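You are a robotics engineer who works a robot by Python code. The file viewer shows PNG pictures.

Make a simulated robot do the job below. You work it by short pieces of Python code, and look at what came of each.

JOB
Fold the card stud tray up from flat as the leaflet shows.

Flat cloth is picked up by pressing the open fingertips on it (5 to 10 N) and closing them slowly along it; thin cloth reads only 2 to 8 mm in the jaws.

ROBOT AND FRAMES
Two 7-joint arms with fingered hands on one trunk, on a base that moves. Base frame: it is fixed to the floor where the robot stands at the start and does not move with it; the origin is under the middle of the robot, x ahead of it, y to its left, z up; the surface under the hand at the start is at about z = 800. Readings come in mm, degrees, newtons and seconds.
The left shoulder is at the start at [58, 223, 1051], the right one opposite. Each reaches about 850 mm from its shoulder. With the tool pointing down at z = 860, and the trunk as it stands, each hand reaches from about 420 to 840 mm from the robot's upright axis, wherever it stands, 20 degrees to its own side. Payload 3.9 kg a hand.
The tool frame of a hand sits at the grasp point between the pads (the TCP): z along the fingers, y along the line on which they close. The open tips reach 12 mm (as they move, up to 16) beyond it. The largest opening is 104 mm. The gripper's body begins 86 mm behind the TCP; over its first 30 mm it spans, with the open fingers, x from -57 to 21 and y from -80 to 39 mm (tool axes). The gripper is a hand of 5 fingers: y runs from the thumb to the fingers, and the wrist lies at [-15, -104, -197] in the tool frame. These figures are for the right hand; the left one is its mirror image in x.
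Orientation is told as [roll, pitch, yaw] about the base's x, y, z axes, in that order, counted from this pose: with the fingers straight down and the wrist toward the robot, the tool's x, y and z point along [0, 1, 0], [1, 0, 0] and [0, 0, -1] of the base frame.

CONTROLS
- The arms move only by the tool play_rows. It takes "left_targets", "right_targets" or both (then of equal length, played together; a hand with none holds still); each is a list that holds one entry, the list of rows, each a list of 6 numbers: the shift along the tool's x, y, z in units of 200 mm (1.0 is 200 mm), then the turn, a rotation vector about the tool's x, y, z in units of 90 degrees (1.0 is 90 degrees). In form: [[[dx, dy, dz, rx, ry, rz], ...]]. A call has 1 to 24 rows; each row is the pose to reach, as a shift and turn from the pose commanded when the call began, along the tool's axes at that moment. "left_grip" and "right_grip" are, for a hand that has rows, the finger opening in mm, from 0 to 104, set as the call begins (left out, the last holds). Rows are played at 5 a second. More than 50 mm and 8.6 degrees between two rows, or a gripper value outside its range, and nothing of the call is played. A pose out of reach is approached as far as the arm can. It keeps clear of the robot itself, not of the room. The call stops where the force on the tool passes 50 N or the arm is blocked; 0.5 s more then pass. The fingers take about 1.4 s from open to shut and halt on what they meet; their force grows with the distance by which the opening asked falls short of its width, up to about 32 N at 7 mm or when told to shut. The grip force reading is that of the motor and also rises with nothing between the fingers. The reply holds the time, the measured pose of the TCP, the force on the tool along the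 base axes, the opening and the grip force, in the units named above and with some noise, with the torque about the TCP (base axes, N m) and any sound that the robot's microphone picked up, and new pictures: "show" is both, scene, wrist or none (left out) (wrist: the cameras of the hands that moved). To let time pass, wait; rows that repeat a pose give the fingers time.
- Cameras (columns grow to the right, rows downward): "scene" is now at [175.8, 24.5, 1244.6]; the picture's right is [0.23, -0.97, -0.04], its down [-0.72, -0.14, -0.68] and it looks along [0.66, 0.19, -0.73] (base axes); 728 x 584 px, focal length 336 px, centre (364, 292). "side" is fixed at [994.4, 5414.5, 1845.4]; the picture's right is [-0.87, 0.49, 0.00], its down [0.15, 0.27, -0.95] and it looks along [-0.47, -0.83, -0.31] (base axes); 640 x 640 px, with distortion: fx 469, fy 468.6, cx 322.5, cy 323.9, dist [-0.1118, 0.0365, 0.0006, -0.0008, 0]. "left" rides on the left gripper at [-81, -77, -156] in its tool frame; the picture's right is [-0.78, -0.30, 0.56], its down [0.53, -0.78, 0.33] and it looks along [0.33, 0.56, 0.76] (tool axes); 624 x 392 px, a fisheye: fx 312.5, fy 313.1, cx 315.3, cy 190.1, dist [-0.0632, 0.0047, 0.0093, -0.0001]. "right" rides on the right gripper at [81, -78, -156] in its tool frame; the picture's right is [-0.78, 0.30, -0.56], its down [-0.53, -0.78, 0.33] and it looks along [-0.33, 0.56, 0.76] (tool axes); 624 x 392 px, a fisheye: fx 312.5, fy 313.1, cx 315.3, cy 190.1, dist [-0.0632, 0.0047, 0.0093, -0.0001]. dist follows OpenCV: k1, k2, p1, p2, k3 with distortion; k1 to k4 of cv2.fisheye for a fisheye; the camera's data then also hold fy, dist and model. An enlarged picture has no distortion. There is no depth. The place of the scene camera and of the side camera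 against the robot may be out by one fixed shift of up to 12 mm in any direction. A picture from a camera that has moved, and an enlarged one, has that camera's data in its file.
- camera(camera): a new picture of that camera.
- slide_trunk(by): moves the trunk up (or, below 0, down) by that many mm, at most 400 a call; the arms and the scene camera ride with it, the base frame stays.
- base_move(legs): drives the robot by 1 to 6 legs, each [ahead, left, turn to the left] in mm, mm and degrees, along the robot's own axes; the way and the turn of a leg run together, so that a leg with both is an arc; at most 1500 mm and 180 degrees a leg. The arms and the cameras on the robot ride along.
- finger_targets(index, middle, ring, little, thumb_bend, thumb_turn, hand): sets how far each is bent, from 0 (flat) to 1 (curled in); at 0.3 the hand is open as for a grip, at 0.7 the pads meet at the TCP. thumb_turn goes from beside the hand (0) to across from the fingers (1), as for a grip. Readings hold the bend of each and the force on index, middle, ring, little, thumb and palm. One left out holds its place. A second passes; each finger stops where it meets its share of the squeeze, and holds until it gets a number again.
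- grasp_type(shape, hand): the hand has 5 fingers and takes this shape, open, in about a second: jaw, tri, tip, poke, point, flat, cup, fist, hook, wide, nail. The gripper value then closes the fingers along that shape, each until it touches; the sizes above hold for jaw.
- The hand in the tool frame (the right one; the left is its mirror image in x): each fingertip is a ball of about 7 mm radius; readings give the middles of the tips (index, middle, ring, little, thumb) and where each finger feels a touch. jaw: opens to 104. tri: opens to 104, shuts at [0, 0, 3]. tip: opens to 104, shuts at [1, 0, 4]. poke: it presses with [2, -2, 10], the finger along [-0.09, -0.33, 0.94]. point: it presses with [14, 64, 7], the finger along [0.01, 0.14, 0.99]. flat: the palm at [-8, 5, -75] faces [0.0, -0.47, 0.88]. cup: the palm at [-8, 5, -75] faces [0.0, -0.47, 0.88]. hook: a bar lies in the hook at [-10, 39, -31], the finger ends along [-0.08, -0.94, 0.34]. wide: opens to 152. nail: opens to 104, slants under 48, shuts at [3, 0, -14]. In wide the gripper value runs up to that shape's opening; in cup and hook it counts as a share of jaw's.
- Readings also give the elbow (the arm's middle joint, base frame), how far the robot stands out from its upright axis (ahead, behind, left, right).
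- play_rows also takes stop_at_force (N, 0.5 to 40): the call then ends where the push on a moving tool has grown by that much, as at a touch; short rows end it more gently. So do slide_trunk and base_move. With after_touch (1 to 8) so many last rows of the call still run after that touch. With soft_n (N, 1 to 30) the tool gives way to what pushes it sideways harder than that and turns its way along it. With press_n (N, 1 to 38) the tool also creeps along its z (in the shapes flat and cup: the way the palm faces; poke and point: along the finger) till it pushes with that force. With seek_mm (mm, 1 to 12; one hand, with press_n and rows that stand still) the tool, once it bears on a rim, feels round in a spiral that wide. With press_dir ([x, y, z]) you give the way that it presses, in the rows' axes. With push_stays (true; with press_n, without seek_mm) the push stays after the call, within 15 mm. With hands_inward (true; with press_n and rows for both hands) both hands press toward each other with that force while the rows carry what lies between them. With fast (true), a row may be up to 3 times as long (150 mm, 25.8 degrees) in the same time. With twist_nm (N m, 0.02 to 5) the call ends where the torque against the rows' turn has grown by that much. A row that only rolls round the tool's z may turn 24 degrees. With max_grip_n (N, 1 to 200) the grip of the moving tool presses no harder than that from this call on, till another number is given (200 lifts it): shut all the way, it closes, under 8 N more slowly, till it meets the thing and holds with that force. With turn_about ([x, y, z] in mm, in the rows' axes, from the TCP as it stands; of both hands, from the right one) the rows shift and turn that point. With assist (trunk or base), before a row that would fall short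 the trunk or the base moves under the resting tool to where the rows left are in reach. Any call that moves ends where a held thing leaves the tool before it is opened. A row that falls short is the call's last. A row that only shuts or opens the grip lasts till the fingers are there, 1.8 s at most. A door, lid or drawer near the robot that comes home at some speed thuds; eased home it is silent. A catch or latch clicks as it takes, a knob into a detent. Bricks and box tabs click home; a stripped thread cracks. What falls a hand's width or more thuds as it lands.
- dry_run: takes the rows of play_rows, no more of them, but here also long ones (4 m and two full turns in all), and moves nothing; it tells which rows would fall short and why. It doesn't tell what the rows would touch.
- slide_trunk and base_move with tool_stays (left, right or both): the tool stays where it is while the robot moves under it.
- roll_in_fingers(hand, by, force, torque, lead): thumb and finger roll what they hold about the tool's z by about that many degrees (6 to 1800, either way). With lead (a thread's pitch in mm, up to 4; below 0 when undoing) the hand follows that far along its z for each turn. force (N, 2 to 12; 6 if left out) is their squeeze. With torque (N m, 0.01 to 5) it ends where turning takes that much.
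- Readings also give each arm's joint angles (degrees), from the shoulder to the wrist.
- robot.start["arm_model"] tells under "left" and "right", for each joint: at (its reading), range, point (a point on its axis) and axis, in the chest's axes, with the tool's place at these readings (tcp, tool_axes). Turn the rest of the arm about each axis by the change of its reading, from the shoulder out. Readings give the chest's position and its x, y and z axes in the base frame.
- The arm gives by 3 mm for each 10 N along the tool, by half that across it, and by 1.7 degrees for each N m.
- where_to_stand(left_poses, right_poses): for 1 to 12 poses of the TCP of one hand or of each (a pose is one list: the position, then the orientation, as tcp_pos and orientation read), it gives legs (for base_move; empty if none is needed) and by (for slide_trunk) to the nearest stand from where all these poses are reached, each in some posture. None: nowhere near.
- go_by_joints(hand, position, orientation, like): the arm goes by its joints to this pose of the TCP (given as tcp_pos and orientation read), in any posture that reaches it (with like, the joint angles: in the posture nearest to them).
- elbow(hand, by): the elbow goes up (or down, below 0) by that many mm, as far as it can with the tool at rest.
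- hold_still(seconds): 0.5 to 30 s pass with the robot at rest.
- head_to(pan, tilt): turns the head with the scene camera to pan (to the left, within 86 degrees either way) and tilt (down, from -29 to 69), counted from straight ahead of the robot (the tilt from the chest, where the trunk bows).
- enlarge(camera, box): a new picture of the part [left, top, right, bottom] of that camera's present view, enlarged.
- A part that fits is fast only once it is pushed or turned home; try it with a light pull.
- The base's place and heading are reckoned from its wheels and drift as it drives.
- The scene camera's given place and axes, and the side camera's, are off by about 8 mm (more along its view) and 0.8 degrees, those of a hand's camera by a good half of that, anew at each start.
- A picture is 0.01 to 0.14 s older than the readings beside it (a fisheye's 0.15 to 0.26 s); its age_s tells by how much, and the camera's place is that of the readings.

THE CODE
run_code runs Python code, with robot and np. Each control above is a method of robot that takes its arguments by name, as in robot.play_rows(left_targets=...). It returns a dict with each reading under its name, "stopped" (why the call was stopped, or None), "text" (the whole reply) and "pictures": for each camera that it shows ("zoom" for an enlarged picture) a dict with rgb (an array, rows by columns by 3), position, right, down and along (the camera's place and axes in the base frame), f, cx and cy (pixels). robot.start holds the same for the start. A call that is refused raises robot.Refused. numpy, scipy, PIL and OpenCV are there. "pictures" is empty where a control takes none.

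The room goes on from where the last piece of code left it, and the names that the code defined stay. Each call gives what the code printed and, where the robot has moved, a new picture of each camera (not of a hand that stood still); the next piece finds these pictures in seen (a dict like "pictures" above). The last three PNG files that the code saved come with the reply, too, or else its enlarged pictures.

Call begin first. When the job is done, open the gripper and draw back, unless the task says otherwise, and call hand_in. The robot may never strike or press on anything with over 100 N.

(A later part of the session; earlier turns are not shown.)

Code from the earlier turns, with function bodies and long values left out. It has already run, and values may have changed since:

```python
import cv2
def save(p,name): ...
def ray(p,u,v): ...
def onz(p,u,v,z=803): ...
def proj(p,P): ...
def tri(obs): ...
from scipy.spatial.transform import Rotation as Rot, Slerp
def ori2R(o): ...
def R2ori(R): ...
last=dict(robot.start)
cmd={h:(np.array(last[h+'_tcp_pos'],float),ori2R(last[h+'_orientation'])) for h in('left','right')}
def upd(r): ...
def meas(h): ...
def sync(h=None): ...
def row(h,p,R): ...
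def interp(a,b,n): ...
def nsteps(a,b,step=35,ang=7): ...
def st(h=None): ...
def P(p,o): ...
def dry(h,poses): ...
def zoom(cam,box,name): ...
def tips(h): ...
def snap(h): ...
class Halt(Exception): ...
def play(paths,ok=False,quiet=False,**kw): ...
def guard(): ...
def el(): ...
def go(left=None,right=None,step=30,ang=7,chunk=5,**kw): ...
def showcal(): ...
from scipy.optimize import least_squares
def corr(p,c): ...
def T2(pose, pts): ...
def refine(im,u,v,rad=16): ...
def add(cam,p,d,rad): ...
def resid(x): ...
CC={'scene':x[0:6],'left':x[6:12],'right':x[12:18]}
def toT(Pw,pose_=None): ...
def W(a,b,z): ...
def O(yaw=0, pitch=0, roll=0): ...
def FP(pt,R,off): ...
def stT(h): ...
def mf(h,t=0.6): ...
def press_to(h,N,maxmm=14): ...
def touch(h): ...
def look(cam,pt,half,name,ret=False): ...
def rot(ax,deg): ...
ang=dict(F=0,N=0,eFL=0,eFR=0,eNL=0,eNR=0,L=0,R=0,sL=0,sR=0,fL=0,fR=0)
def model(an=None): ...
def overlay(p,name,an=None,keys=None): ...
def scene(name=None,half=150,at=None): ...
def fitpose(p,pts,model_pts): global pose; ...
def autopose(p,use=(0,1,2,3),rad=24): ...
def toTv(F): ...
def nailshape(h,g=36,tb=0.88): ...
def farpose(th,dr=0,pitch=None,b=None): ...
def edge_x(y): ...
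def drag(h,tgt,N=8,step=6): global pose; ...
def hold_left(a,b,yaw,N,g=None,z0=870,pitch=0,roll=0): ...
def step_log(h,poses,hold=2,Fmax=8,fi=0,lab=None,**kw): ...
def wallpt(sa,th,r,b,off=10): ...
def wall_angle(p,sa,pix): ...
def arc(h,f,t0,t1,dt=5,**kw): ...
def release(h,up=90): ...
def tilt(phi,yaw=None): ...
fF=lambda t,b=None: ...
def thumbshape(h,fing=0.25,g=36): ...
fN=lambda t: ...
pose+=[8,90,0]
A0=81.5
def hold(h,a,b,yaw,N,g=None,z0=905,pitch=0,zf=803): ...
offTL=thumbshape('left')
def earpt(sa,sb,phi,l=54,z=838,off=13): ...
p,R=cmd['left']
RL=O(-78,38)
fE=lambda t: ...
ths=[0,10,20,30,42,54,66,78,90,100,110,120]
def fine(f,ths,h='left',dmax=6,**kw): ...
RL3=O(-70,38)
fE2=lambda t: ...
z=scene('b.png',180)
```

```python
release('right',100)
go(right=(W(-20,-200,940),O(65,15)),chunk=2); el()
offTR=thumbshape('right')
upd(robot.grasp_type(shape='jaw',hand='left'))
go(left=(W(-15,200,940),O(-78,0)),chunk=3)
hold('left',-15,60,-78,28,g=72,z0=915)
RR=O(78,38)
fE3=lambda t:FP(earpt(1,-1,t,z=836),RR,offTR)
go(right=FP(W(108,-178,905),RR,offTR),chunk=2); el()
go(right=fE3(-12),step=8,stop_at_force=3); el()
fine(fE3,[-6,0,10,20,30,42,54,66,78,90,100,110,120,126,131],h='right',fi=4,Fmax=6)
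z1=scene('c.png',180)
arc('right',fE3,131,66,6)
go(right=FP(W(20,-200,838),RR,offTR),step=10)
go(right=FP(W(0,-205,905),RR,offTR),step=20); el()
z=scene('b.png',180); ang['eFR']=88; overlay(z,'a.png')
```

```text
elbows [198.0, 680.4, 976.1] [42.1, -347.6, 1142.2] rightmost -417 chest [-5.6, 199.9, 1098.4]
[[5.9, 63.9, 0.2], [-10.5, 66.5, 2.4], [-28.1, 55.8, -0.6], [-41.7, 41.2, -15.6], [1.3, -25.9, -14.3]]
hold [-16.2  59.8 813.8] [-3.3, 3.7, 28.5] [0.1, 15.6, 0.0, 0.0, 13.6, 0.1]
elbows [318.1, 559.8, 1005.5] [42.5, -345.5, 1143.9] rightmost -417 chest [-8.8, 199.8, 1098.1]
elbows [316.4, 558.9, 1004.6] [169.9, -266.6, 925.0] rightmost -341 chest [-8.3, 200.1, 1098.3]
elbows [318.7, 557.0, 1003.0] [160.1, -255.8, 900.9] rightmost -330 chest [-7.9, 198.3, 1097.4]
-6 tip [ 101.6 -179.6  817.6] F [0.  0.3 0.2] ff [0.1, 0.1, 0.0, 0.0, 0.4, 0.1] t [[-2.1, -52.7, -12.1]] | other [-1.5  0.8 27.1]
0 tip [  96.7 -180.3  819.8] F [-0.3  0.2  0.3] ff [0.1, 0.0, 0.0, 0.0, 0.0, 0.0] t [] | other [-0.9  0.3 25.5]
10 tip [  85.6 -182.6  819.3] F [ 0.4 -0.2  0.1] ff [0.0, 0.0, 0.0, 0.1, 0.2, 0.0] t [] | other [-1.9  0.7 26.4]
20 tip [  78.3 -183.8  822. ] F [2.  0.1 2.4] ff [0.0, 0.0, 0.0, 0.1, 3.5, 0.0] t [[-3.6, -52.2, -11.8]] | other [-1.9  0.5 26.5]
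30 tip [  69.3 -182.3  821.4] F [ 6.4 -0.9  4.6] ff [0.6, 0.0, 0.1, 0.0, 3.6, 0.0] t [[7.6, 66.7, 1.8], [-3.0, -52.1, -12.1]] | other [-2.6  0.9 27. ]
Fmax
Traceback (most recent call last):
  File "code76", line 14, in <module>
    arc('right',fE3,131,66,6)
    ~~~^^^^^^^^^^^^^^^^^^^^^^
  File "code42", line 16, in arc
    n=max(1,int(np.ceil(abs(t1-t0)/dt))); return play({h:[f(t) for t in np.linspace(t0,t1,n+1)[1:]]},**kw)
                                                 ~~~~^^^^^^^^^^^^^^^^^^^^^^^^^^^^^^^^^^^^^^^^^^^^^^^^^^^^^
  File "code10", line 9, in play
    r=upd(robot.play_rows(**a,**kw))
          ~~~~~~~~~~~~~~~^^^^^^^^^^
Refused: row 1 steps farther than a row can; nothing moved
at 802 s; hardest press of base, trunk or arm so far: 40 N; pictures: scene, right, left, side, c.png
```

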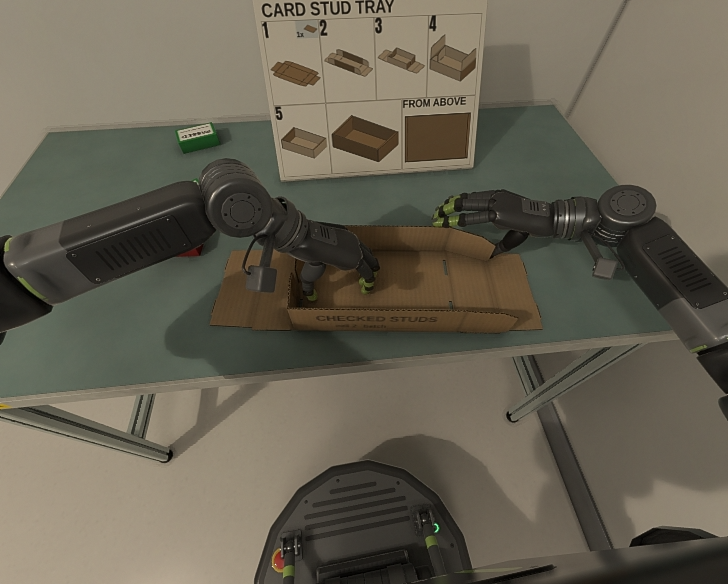

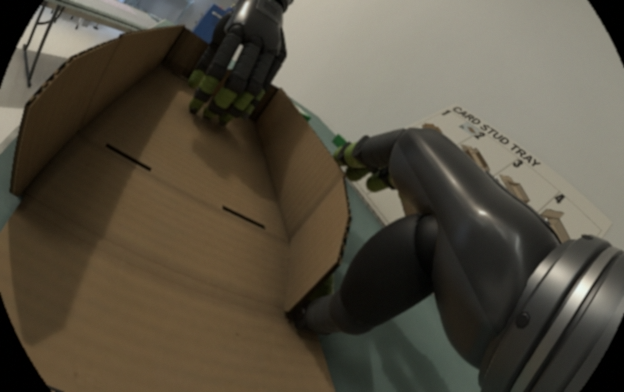

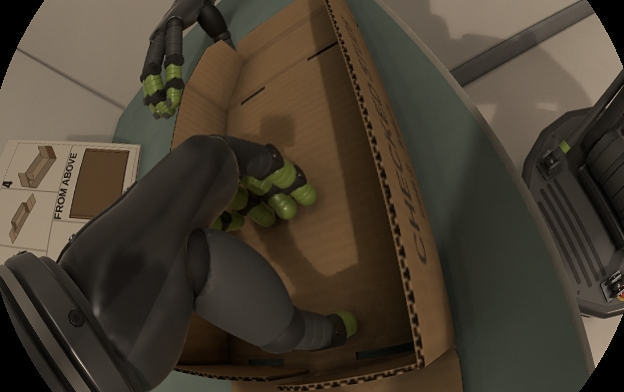

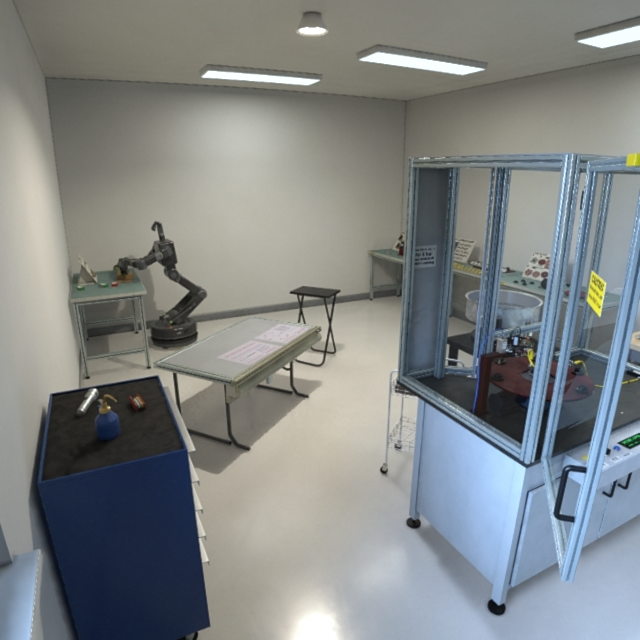

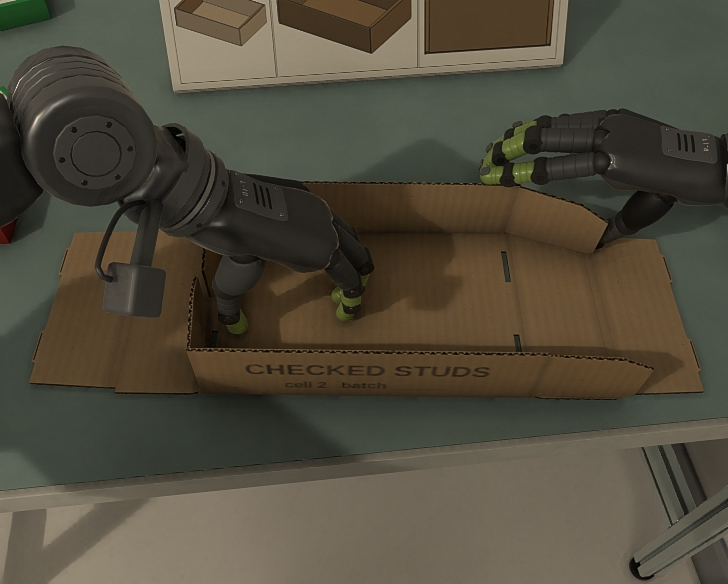

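```python
p,R=cmd['right']
go(right=(fE3(18)[0]+[0,0,8],R),step=4)
go(right=(fE3(-8)[0]+[0,0,25],R),step=6)
def resync(h,n=4):
    ps=[];Rs=[]
    for i in range(n):
        upd(robot.hold_still(seconds=0.5)); p,R=meas(h); ps.append(p); Rs.append(R)
    d=np.mean(ps,0)-cmd[h][0]
    cmd[h]=(np.mean(ps,0),Rot.from_matrix(Rs).mean().as_matrix()); print('resync',h,d)
resync('right'); st('right')
def release(h,up=90):
    sync(h); p,R=cmd[h]
    for tz,stp in((25,5),(up,25)):
        for i in range(3):
            try:
                go(**{h:(p+[0,0,tz],R)},step=stp,quiet=True); break
            except Halt as e:
                if 'held thing' not in str(e): raise
        resync(h,2 if tz==25 else 3)
z=scene('b.png',180); ang['eFR']=0; overlay(z,'a.png')
```

```text
STOPPED: stopped in row 4 (right hand): the held thing left the tool; the commanded pose is now the measured one
Traceback (most recent call last):
  File "code77", line 3, in <module>
    go(right=(fE3(18)[0]+[0,0,8],R),step=4)
    ~~^^^^^^^^^^^^^^^^^^^^^^^^^^^^^^^^^^^^^
  File "code11", line 15, in go
    r=play({h:Pp[i:i+chunk] for h,Pp in paths.items()},**kw)
  File "code10", line 16, in play
    if not ('as much as was asked' in r['stopped'] or ok): raise Halt(r['stopped'])
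                                                           ^^^^^^^^^^^^^^^^^^^^^^^^
Halt: stopped in row 4 (right hand): the held thing left the tool; the commanded pose is now the measured one
at 803 s; hardest press of base, trunk or arm so far: 40 N; pictures: scene, right, side
```

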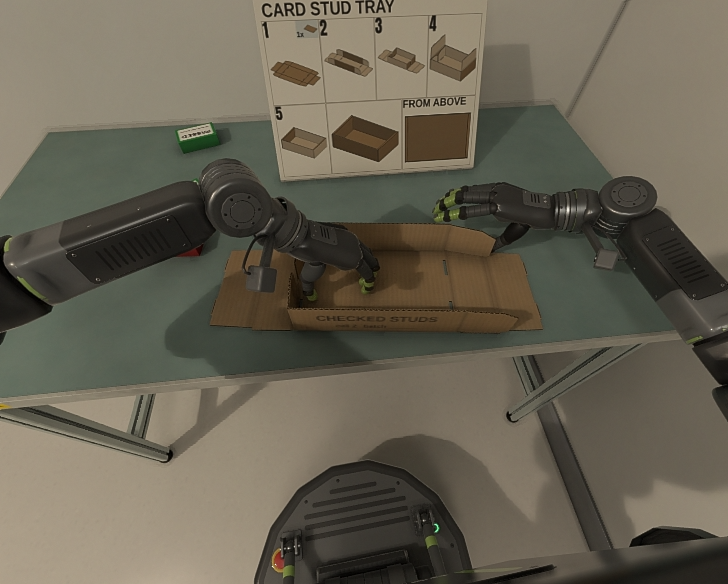

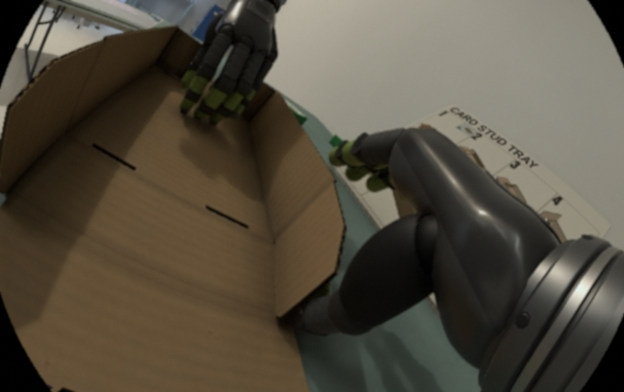

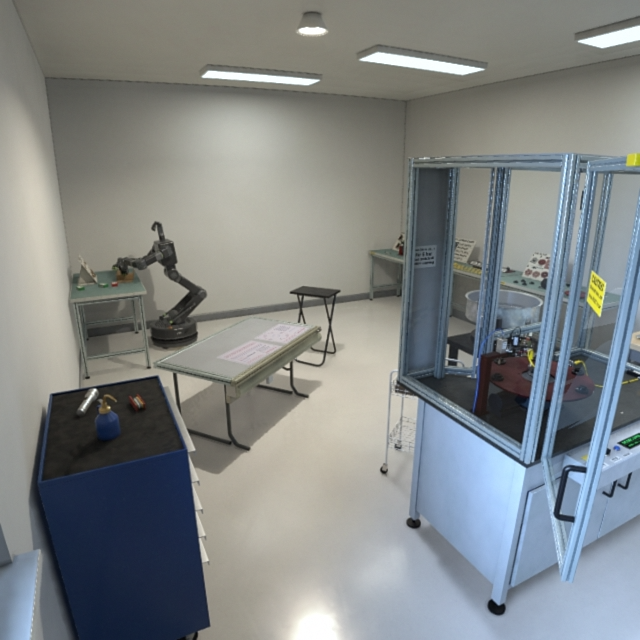

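```python
_go=go
def go(*a,**kw):
    for i in range(3):
        try: return _go(*a,**kw)
        except Halt as e:
            if 'held thing' not in str(e) or i==2: raise
def resync(h,n=4):
    ps=[];Rs=[]
    for i in range(n):
        upd(robot.hold_still(seconds=0.5)); p,R=meas(h); ps.append(p); Rs.append(R)
    d=np.mean(ps,0)-cmd[h][0]
    cmd[h]=(np.mean(ps,0),Rot.from_matrix(Rs).mean().as_matrix()); print('resync',h,d)
def release(h,up=90):
    sync(h); p,R=cmd[h]
    go(**{h:(p+[0,0,28],R)},step=5,quiet=True); resync(h,1)
    go(**{h:(p+[0,0,up],R)},step=25,quiet=True); resync(h,3)
def fine(f,ths,h='left',dmax=6,**kw):
    t0=ths[0]
    for t in ths:
        if abs(t-t0)>dmax: arc(h,f,t0,t,dmax)
        if not step_log(h,[f(t)],lab=[t],hold=1,**kw): raise Halt('fine stopped at %s'%t)
        t0=t
    return True
go(right=(fE3(-10)[0]+[0,0,6],RR),step=5); resync('right'); print(last['right_fingertips'])
offTR=np.array(last['right_fingertips'][4])
go(right=fE3(-10),step=4); print(toT(tips('right')))
fine(fE3,[-6,0,10,20,30,42,54,66,78,90,100,110,120,126,131],h='right',fi=4,Fmax=6)
z1=scene('c.png',180)
arc('right',fE3,131,66,6)
go(right=FP(W(20,-200,838),RR,offTR),step=10)
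go(right=FP(W(0,-205,905),RR,offTR),step=20); el()
z=scene('b.png',180); ang['eFR']=88; overlay(z,'a.png')
```

```text
resync right [-0.3  1.4 -1.8]
[[7.1, 66.3, -0.8], [-10.5, 66.5, 2.4], [-28.1, 66.1, -2.8], [-44.1, 61.3, -21.8], [0.6, -26.9, -14.7]]
[[ 114.7  -95.8  883.7]
 [ 132.4  -97.3  881.4]
 [ 148.9 -104.4  885.2]
 [ 161.3 -122.9  897.2]
 [ 104.1 -177.3  837.3]]
-6 tip [ 101.4 -179.7  837.3] F [-0.3 -0.6 -0.7] ff [0.0, 0.0, 0.0, 0.1, 0.0, 0.0] t [] | other [-2.1  1.7 26.7]
0 tip [  94.8 -180.2  836.6] F [-0.1 -0.2 -0.2] ff [0.0, 0.0, 0.1, 0.0, 0.0, 0.0] t [] | other [-0.9  1.7 27.7]
10 tip [  86.  -183.6  837.1] F [-0.4  0.1  0.4] ff [0.0, 0.1, 0.0, 0.0, 0.1, 0.0] t [] | other [-2.3  0.6 27.3]
20 tip [  76.3 -183.1  837. ] F [0.5 0.1 0. ] ff [0.1, 0.0, 0.1, 0.0, 0.3, 0.0] t [[9.6, -25.3, -14.6]] | other [-2.1  0.8 27.5]
30 tip [  67.4 -180.8  836.9] F [ 1.2  0.  -0.4] ff [0.0, 0.1, 0.0, 0.1, 0.8, 0.1] t [[8.1, -24.5, -14.3]] | other [-2.1  0.9 26.7]
42 tip [  57.6 -176.6  836.8] F [ 0.7 -0.2 -0.3] ff [0.0, 0.0, 0.0, 0.0, 0.8, 0.0] t [[5.6, -20.7, -7.5]] | other [-1.9  1.  27. ]
54 tip [  47.6 -169.2  835.3] F [ 1.2 -0.2  0.1] ff [0.0, 0.0, 0.1, 0.0, 1.0, 0.0] t [[6.8, -20.6, -6.8]] | other [-2.1  0.6 27.2]
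66 tip [  39.9 -162.6  836.7] F [ 0.8 -0.7 -0.3] ff [0.1, 0.0, 0.1, 0.0, 0.8, 0.0] t [[6.4, -20.7, -7.3]] | other [-1.6  1.3 27.3]
78 tip [  31.9 -151.7  836.9] F [ 0.5 -0.5  0.3] ff [0.0, 0.0, 0.0, 0.1, 0.5, 0.0] t [[6.3, -21.3, -7.4]] | other [-1.9  0.8 26.9]
90 tip [  29.  -140.3  837. ] F [-0.6 -0.9  0.2] ff [0.0, 0.1, 0.0, 0.1, 0.6, 0.0] t [[6.0, -21.2, -6.9]] | other [-2.   0.6 26.3]
100 tip [  26.9 -131.4  836.6] F [ 0.4 -0.4  0.3] ff [0.1, 0.0, 0.1, 0.1, 0.5, 0.1] t [[5.6, -20.7, -6.1]] | other [-2.   0.6 26.8]
110 tip [  27.2 -121.4  838.6] F [-0.5 -0.7 -0.2] ff [0.0, 0.2, 0.0, 0.0, 0.7, 0.1] t [[-2.3, -19.9, -8.1]] | other [-1.7  1.  26.9]
120 tip [  27.6 -113.3  837.1] F [-0.2 -1.1 -0.3] ff [0.0, 0.0, 0.0, 0.0, 0.7, 0.0] t [[-3.3, -19.4, -8.2]] | other [-1.7  0.7 26.2]
126 tip [  30.5 -107.5  838.8] F [-0.3 -1.  -0.2] ff [0.1, 0.1, 0.1, 0.1, 0.7, 0.0] t [[-3.5, -20.1, -8.5]] | other [-1.1  0.  26.6]
131 tip [  31.7 -102.   836.6] F [-0.1 -0.9  0.5] ff [0.0, 0.1, 0.0, 0.0, 0.8, 0.0] t [[-3.1, -19.7, -7.0]] | other [-1.5  1.1 26.9]
elbows [320.0, 560.5, 1005.3] [59.7, -317.3, 955.7] rightmost -392 chest [-7.9, 198.6, 1099.3]
at 829 s; hardest press of base, trunk or arm so far: 40 N; pictures: scene, right, side, c.png, b.png, a.png
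```

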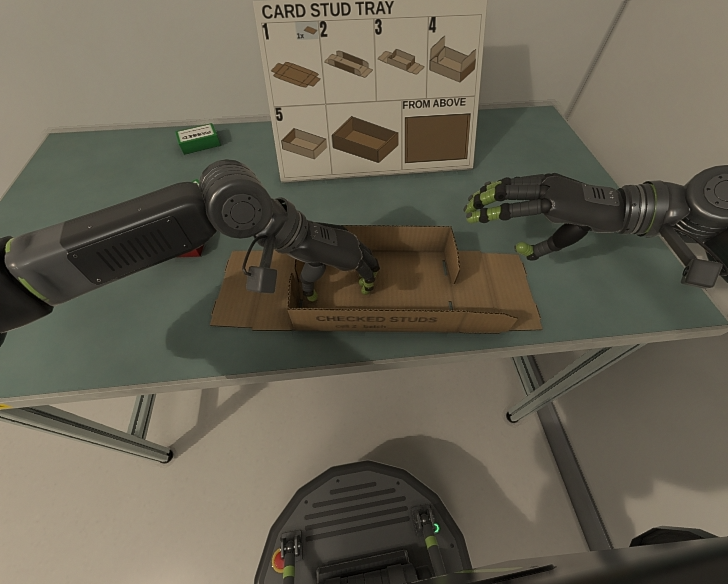

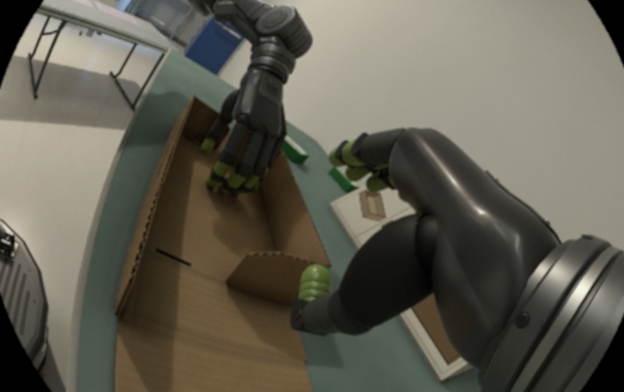

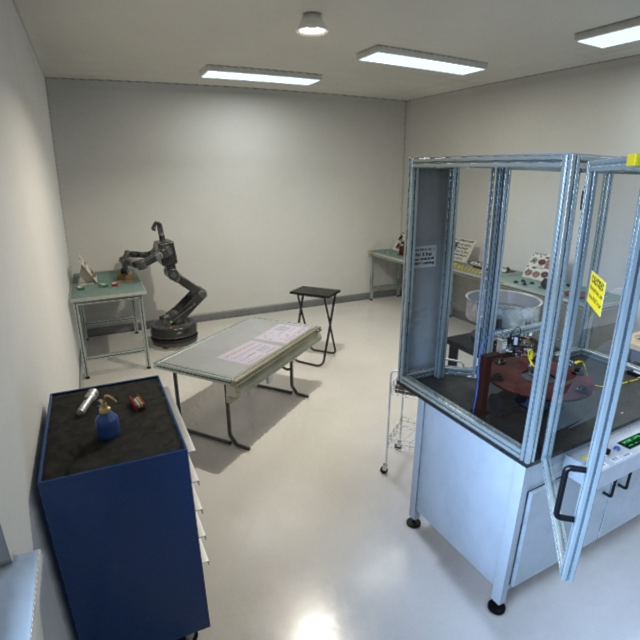

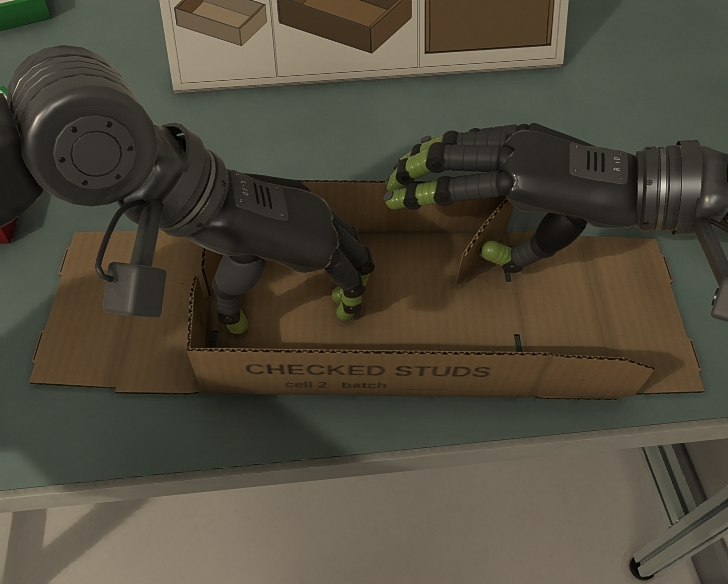

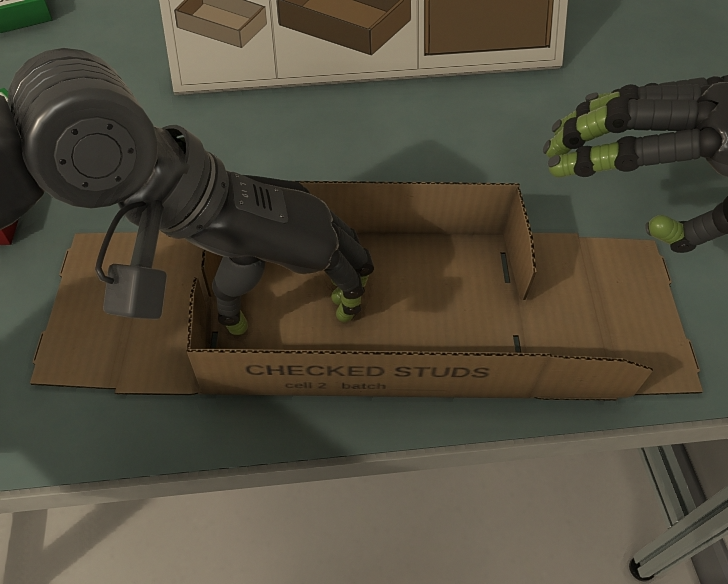

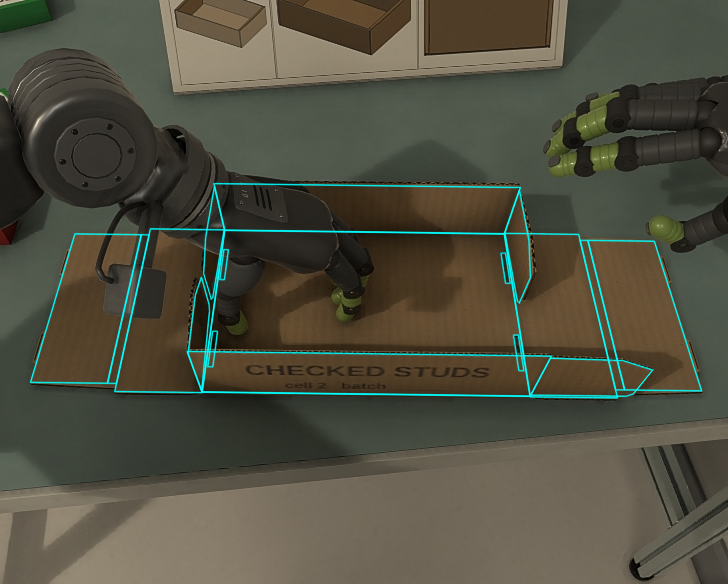

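```python
RR3=O(74,38)
fE4=lambda t:FP(earpt(-1,-1,t,z=836),RR3,offTR)
go(right=FP(W(-108,-178,905),RR3,offTR),chunk=1); el()
go(right=fE4(-12),step=8,stop_at_force=3); el(); print(toT(tips('right')))
fine(fE4,[-6,0,10,20,30,42,54,66,78,90,100,110,120,126,131],h='right',fi=4,Fmax=6)
arc('right',fE4,131,66,6)
go(right=FP(W(-20,-215,840),RR3,offTR),step=10)
go(right=FP(W(0,-240,910),RR3,offTR),step=20,chunk=2); el()
release('left',110)
go(left=(W(-10,230,950),O(-75,0)),chunk=3)
z=scene('b.png',180); ang['eNR']=88; autopose(z,use=(0,2),rad=16) if False else None; overlay(z,'a.png')
```

```text
elbows [320.7, 559.5, 1005.6] [-41.9, -310.1, 951.0] rightmost -385 chest [-7.5, 198.9, 1096.2]
elbows [320.7, 559.5, 1005.6] [-48.7, -295.1, 926.9] rightmost -369 chest [-7.3, 198.9, 1096.0]
[[ -87.7  -96.8  881.8]
 [ -70.1  -99.5  879.5]
 [ -54.2 -107.7  883.3]
 [ -43.1 -127.   895.4]
 [-105.  -176.6  836.6]]
-6 tip [-100.9 -179.7  838.2] F [ 0.2 -0.3 -0.9] ff [0.0, 0.0, 0.0, 0.0, 0.0, 0.0] t [] | other [-1.2  0.5 28.4]
0 tip [ -96.3 -181.2  838.3] F [-0.1 -0.   0.3] ff [0.0, 0.0, 0.1, 0.1, 0.0, 0.1] t [] | other [ 0.1  1.3 27.4]
10 tip [ -86.  -183.   839.5] F [-0.3 -0.   0.2] ff [0.1, 0.0, 0.0, 0.1, 0.5, 0.0] t [[-4.0, -21.9, -11.4]] | other [-1.1  0.1 27.7]
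20 tip [ -76.5 -181.5  838.2] F [-1.1 -0.5  0.1] ff [0.0, 0.0, 0.0, 0.0, 0.8, 0.0] t [[-1.3, -18.3, -7.4]] | other [-0.8  0.8 27.8]
30 tip [ -65.4 -180.8  838.2] F [-1.1  0.3  0.3] ff [0.1, 0.0, 0.0, 0.1, 1.0, 0.0] t [[-1.6, -20.1, -8.4]] | other [-0.5  0.1 27.7]
42 tip [ -54.5 -175.3  837.5] F [-1.   0.   0.1] ff [0.0, 0.0, 0.0, 0.1, 0.7, 0.1] t [[-2.5, -19.7, -8.1]] | other [-0.9  0.9 27.8]
54 tip [ -45.7 -169.2  837.4] F [-0.4 -0.8  0. ] ff [0.0, 0.1, 0.0, 0.1, 0.7, 0.1] t [[-2.8, -20.4, -7.9]] | other [-0.8  0.6 28.3]
66 tip [ -36.5 -162.1  838.6] F [-0.8 -0.4  0.2] ff [0.0, 0.0, 0.0, 0.0, 0.7, 0.0] t [[-3.3, -19.9, -8.4]] | other [-0.9  0.9 28.4]
78 tip [ -31.4 -151.5  838.1] F [-0.7 -0.4  0. ] ff [0.0, 0.1, 0.1, 0.0, 0.6, 0.0] t [[-3.2, -20.4, -7.8]] | other [-1.   0.8 28.1]
90 tip [ -26.7 -140.7  837.7] F [-0.  -0.6  0. ] ff [0.0, 0.0, 0.0, 0.1, 0.6, 0.1] t [[6.2, -21.1, -7.1]] | other [-1.4  0.7 28.4]
100 tip [ -25.4 -130.8  837.9] F [ 0.1 -0.5 -0.1] ff [0.0, 0.0, 0.0, 0.1, 0.5, 0.0] t [[5.9, -21.6, -6.4]] | other [-1.2  0.4 28.5]
110 tip [ -24.8 -119.7  837.9] F [ 0.  -0.7 -0.3] ff [0.1, 0.1, 0.1, 0.1, 0.6, 0.0] t [[6.1, -21.2, -7.3]] | other [-1.1  0.3 28. ]
120 tip [ -27.5 -111.7  838. ] F [ 0.2 -1.1 -0.3] ff [0.1, 0.1, 0.0, 0.0, 0.6, 0.1] t [[6.2, -20.7, -6.9]] | other [-1.5  0.5 28.2]
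126 tip [ -29.7 -105.3  838.3] F [-0.7 -1.6 -0.3] ff [0.1, 0.0, 0.0, 0.0, 0.7, 0.0] t [[6.0, -20.8, -7.5]] | other [-0.6  1.5 29.2]
131 tip [ -31.9 -101.4  837.5] F [ 0.7  0.2 -0.2] ff [0.1, 0.0, 0.1, 0.1, 0.6, 0.1] t [[5.6, -21.4, -6.2]] | other [-1.6  0.8 27.5]
elbows [320.7, 557.4, 1006.1] [41.0, -320.4, 956.6] rightmost -389 chest [-8.5, 197.9, 1098.3]
resync left [  1.3   3.2 -16.3]
resync left [-0.3 -1.3 -1.9]
at 868 s; hardest press of base, trunk or arm so far: 40 N; pictures: scene, right, left, side, b.png, a.png
```

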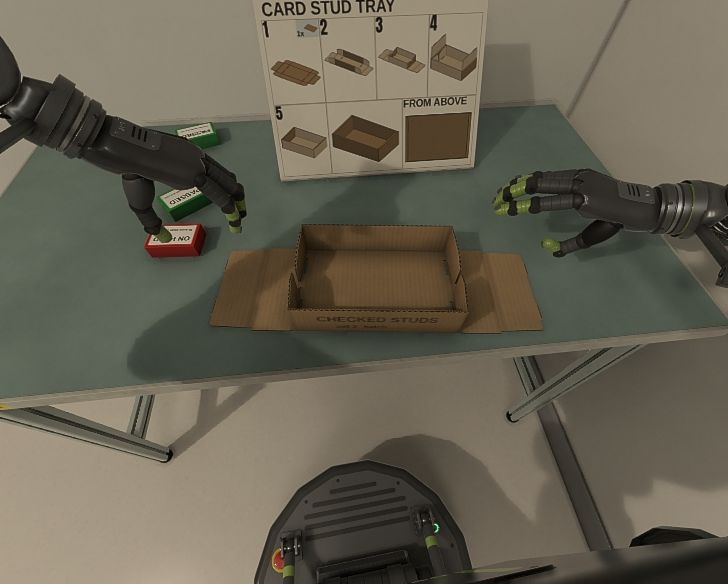

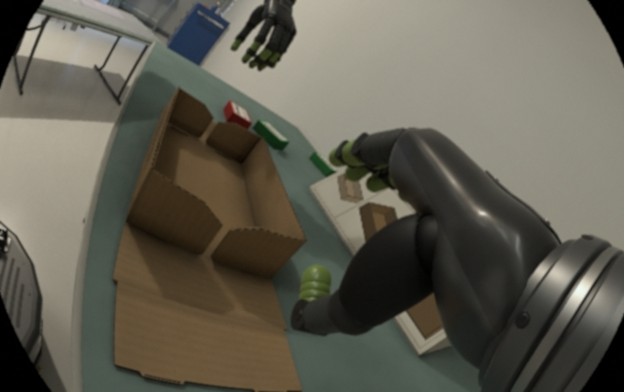

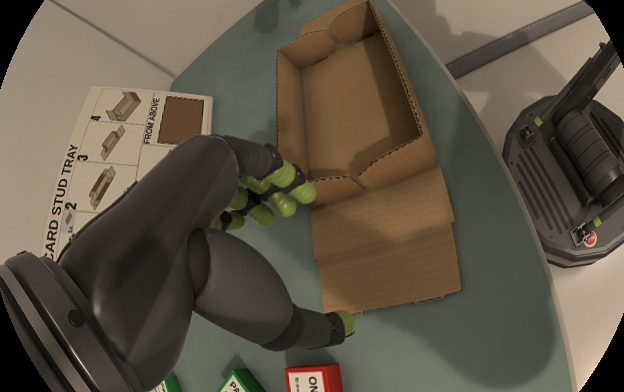

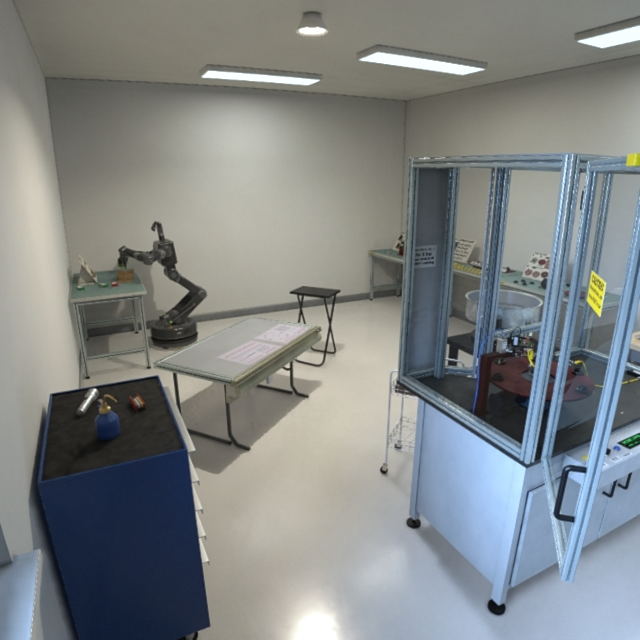

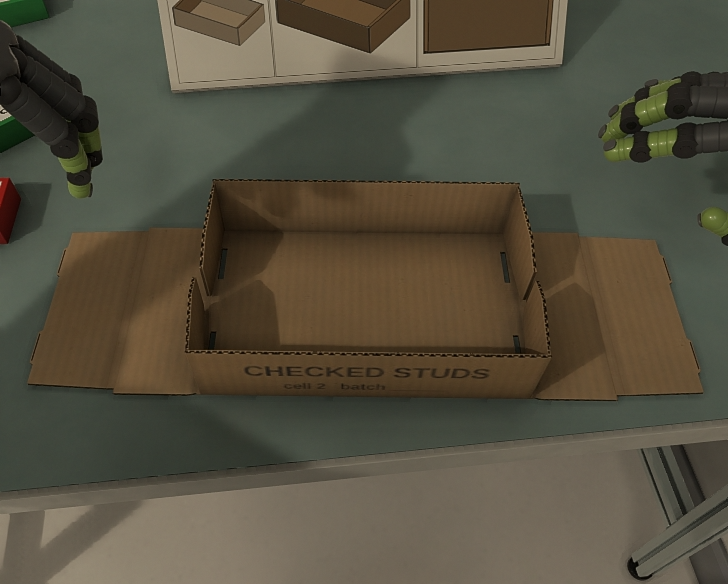

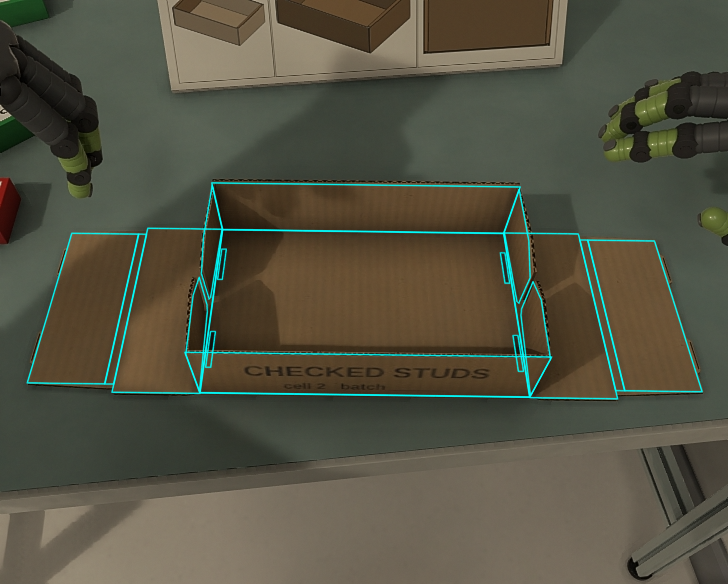

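```python
ang.update(F=91,N=90,eFL=87,eNL=85,eFR=84,eNR=84)
RT=O(82,33)
go(right=FP(W(-8,-290,880),RT,offTR),chunk=2); el()
go(right=FP(W(-8,-290,824),RT,offTR),step=10,stop_at_force=3); el(); print(toT(tips('right')))
go(left=(W(-83,60,930),O(-20,0)),left_grip=50,chunk=2); el()
go(left=(W(-83,25,905),O(0,0)),chunk=2); el(); print(last['left_joint angles'])
def tiltpose(P0,phi):
    piv=W(A0+2.5,0,800); Rr=O(0,-phi)@O(0,0).T
    return (piv+Rr@(P0[0]-piv),Rr@P0[1])
P0=(W(-83,25,842),O(0,0))
dry('left',[P0,tiltpose(P0,10),tiltpose(P0,21)])
```

```text
elbows [261.6, 654.3, 1067.0] [42.1, -327.5, 963.1] rightmost -397 chest [-4.6, 197.7, 1098.7]
elbows [263.1, 656.8, 1066.8] [41.9, -313.7, 938.2] rightmost -391 chest [-4.3, 199.3, 1096.8]
[[  -1.1 -206.3  864.4]
 [  16.5 -206.8  861.7]
 [  33.6 -212.3  865.7]
 [  47.5 -228.8  879. ]
 [  -7.6 -291.5  826.4]]
elbows [337.7, 546.0, 1092.3] [41.9, -313.7, 938.2] rightmost -392 chest [-3.6, 198.1, 1095.5]
elbows [360.2, 470.7, 1086.0] [44.2, -314.4, 937.9] rightmost -392 chest [-3.6, 196.6, 1095.0]
[95.8, 11.5, -86.7, 125.5, 54.5, -100.8, 99.6]
every row is in reach
left fingertips at the last pose, as now bent (base frame): [[410.0, 136.0, 886.0], [413.0, 153.0, 886.0], [416.0, 169.0, 889.0], [426.0, 182.0, 900.0], [351.0, 152.0, 910.0]]
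at 878 s; hardest press of base, trunk or arm so far: 40 N; pictures: scene, right, left, side
```

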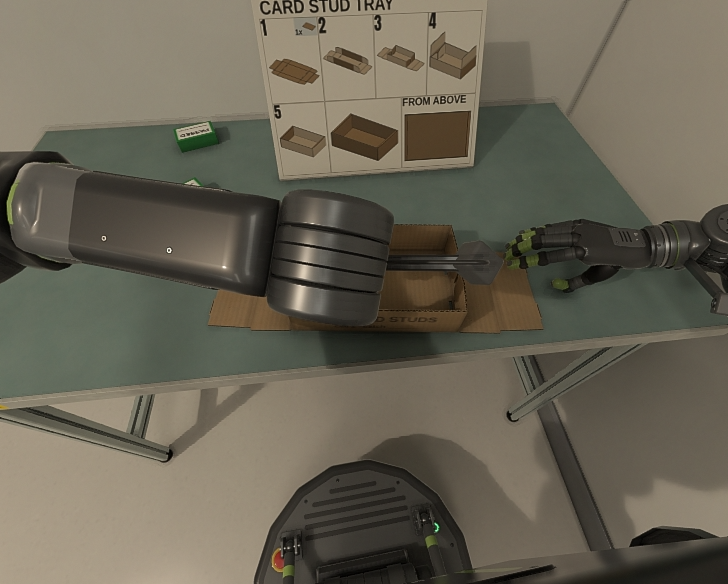

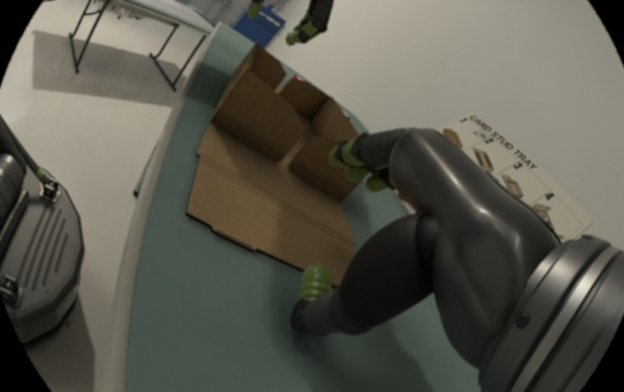

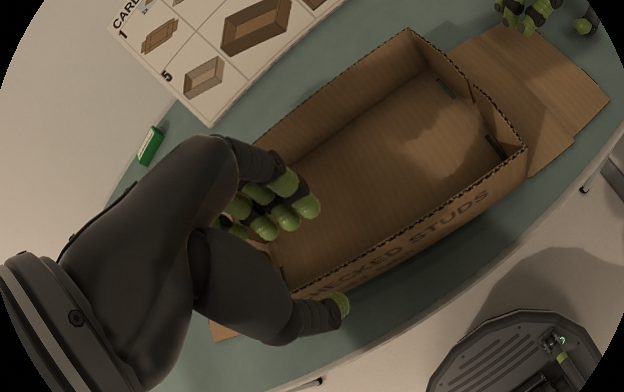

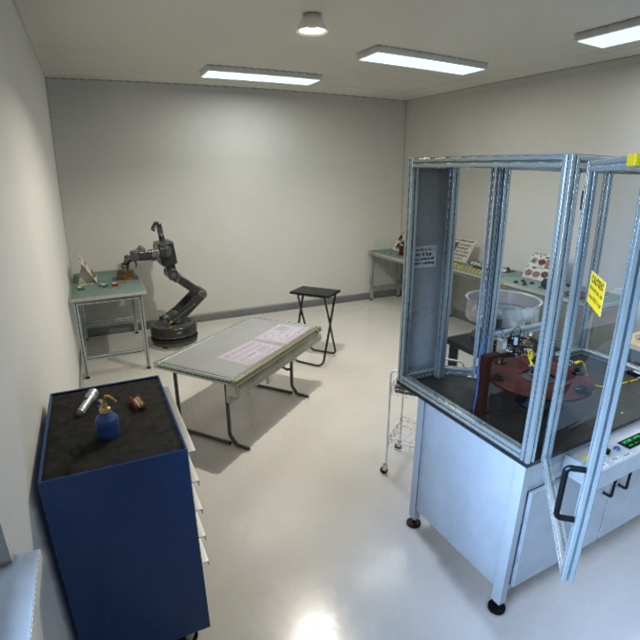

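```python
resync('left',2); resync('right',2)
go(left=P0,step=8,stop_at_force=3)
r=play({'left':[cmd['left']]*10},left_grip=0,max_grip_n=8); st('left')
r=arc('left',lambda t:tiltpose(P0,t),0,21,1.5); upd(robot.hold_still(seconds=0.6)); st('left'); el()
zr=corr(robot.camera(camera='right')['pictures']['right'],CC['right'])
z=zoom('side',[85,230,165,310],'a.png')
z=scene('b.png',180)
```

```text
resync left [-1.  -1.7  0.9]
resync right [ 1.  -0.6  1. ]
L p [356.2 152.3 842.1] o [ 0.   0.  -9.4] F [ 0.7  0.  -0.4] ff [3.8, 1.3, 1.4, 0.1, 6.7, 0.0] op 0.7 err [-1.   1.2  0.1]
L p [385.3 148.1 899.8] o [-0.1 20.9 -9.6] F [-0.7  0.7 -0.3] ff [3.9, 1.1, 1.4, 0.1, 6.3, 0.0] op 0.0 err [2.4 1.4 0.7]
elbows [357.9, 469.9, 1081.7] [44.2, -314.4, 937.9] rightmost -392 chest [-4.3, 197.6, 1097.7]
at 891 s; hardest press of base, trunk or arm so far: 40 N; pictures: scene, left, side, a.png, b.png
```

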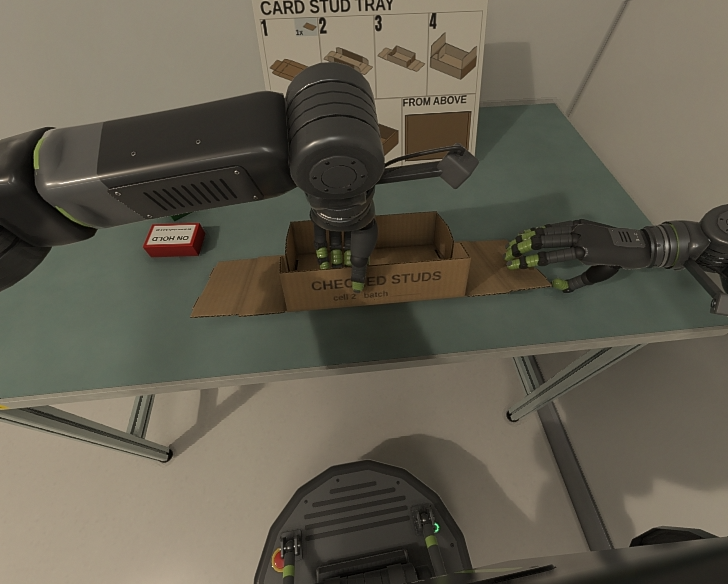

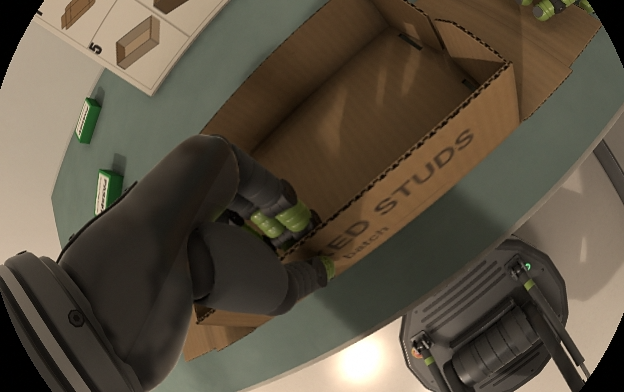

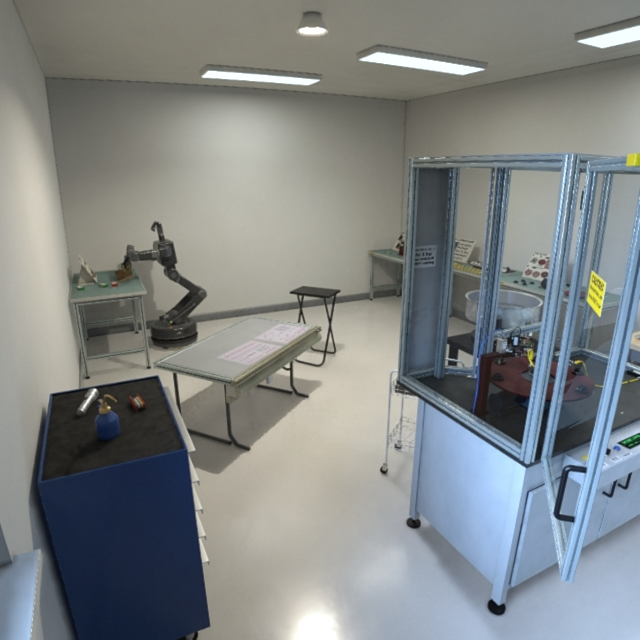

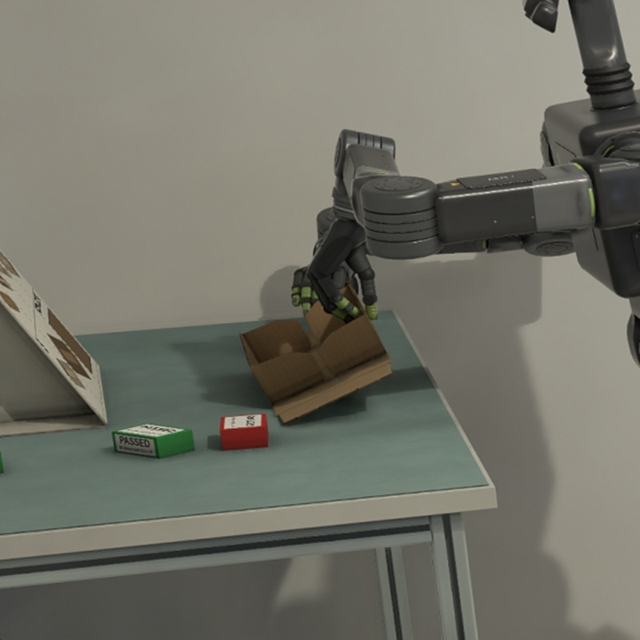

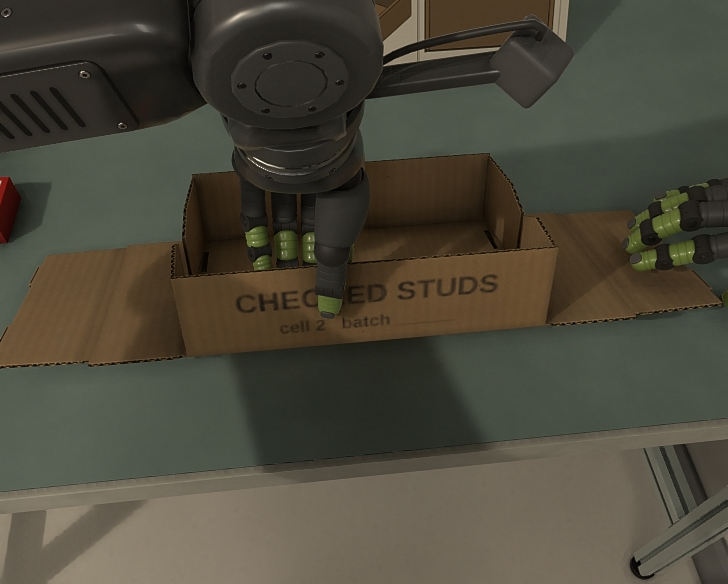

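```python
def tiltpts(x,pts):
    pts=np.array(pts,float); piv=np.array([A0+2.5,0,800]); Rr=Rot.from_euler('y',x[3],degrees=True).as_matrix()
    return T2(x[:3],(pts-piv)@Rr.T+piv)
def fittilt(p,pix,mp,x0):
    s=least_squares(lambda x:(proj(p,tiltpts(x,mp))-np.array(pix)).ravel(),x0); print(s.x,s.fun); return s.x
mp=[[-83,127,864.5],[-83,-127,864.5],[82,127,864.5],[82,-127,864.5],[-76.5,-260,803],[-82,-193,803],[-82,193,803]]
pix=[(174,278),(556,247),(191,174),(489,153),(722,304),(634,317),(89,364)]
xt=fittilt(z,pix,mp,np.r_[pose,21])
E=tiltpts(xt,[[a,-260,800] for a in(-28,0,28)]); print(toT(E))
im=zr['rgb'].copy()
for u,v in proj(zr,tiltpts(xt,[[a,-260,803] for a in(-76,-58,-28,0,28,58,76)])): cv2.circle(im,(int(u),int(v)),3,(0,255,255),1)
save(im,'a.png')
```

```text
[437.8 119.8  -3.   20.7] [-4.3  2.   4.2  1.9 -0.8 -1.6  1.6 -1.6 -1.1 -0.9  1.6 -1.8 -0.8 -1.3]
[[  11.2 -253.   839.6]
 [  37.2 -250.   829.7]
 [  63.2 -247.   819.8]]
at 891 s; hardest press of base, trunk or arm so far: 40 N; pictures: a.png
```

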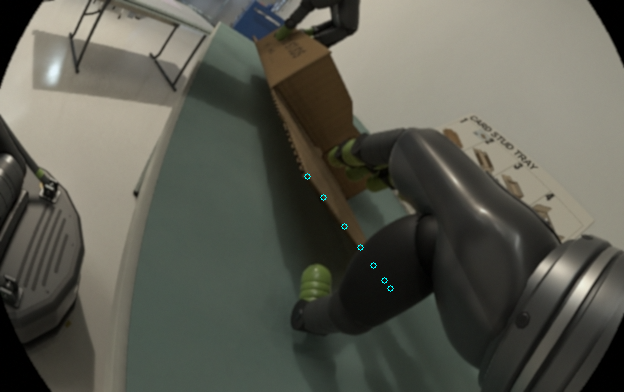

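```python
lower=[tiltpose(P0,t) for t in np.arange(20,-0.1,-1.25)]
pose=xt[:3].copy()
RT=O(78,33)
go(right=FP(W(-8,-282,822),RT,offTR),step=8,stop_at_force=3)
go(right=FP(W(-8,-282,812),RT,offTR),step=1.5,stop_at_force=2); zt=toT(tips('right'))[4,2]; print('thumb touch z',zt,last.get('right_touch'))
resync('right',1)
go(right=FP(W(-8,-282,zt+2),RT,offTR),step=2)
go(right=FP(W(-8,-246,zt+2),RT,offTR),step=3,stop_at_force=2.5); print(toT(tips('right')),last['right_finger forces']); el()
play({'left':lower[:11]}); upd(robot.hold_still(seconds=0.6)); print(last['right_finger forces'],last['left_contact_force'])
z=zoom('side',[85,230,165,310],'a.png')
z=scene('b.png',180)
```

```text
STOPPED: stopped in row 6 (right hand): the force on the tool changed by as much as was asked; the commanded pose now lies on the row's lin
thumb touch z 817.3950109866857 [None, None, None, None, [-1.4, -51.7, -11.0]]
resync right [0. 0. 0.]
[[   3.6 -162.1  858.8]
 [  21.2 -164.   856.2]
 [  37.7 -170.8  860.3]
 [  50.3 -188.3  873.5]
 [  -9.1 -246.3  820. ]] [0.0, 0.0, 0.0, 0.0, 0.0, 0.0]
elbows [357.3, 472.3, 1078.3] [81.9, -295.4, 916.4] rightmost -363 chest [-3.6, 198.2, 1096.9]
[0.0, 0.0, 0.0, 0.1, 0.3, 0.0] [-0.4, 0.5, -0.6]
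at 902 s; hardest press of base, trunk or arm so far: 40 N; pictures: scene, right, left, side, a.png, b.png
```

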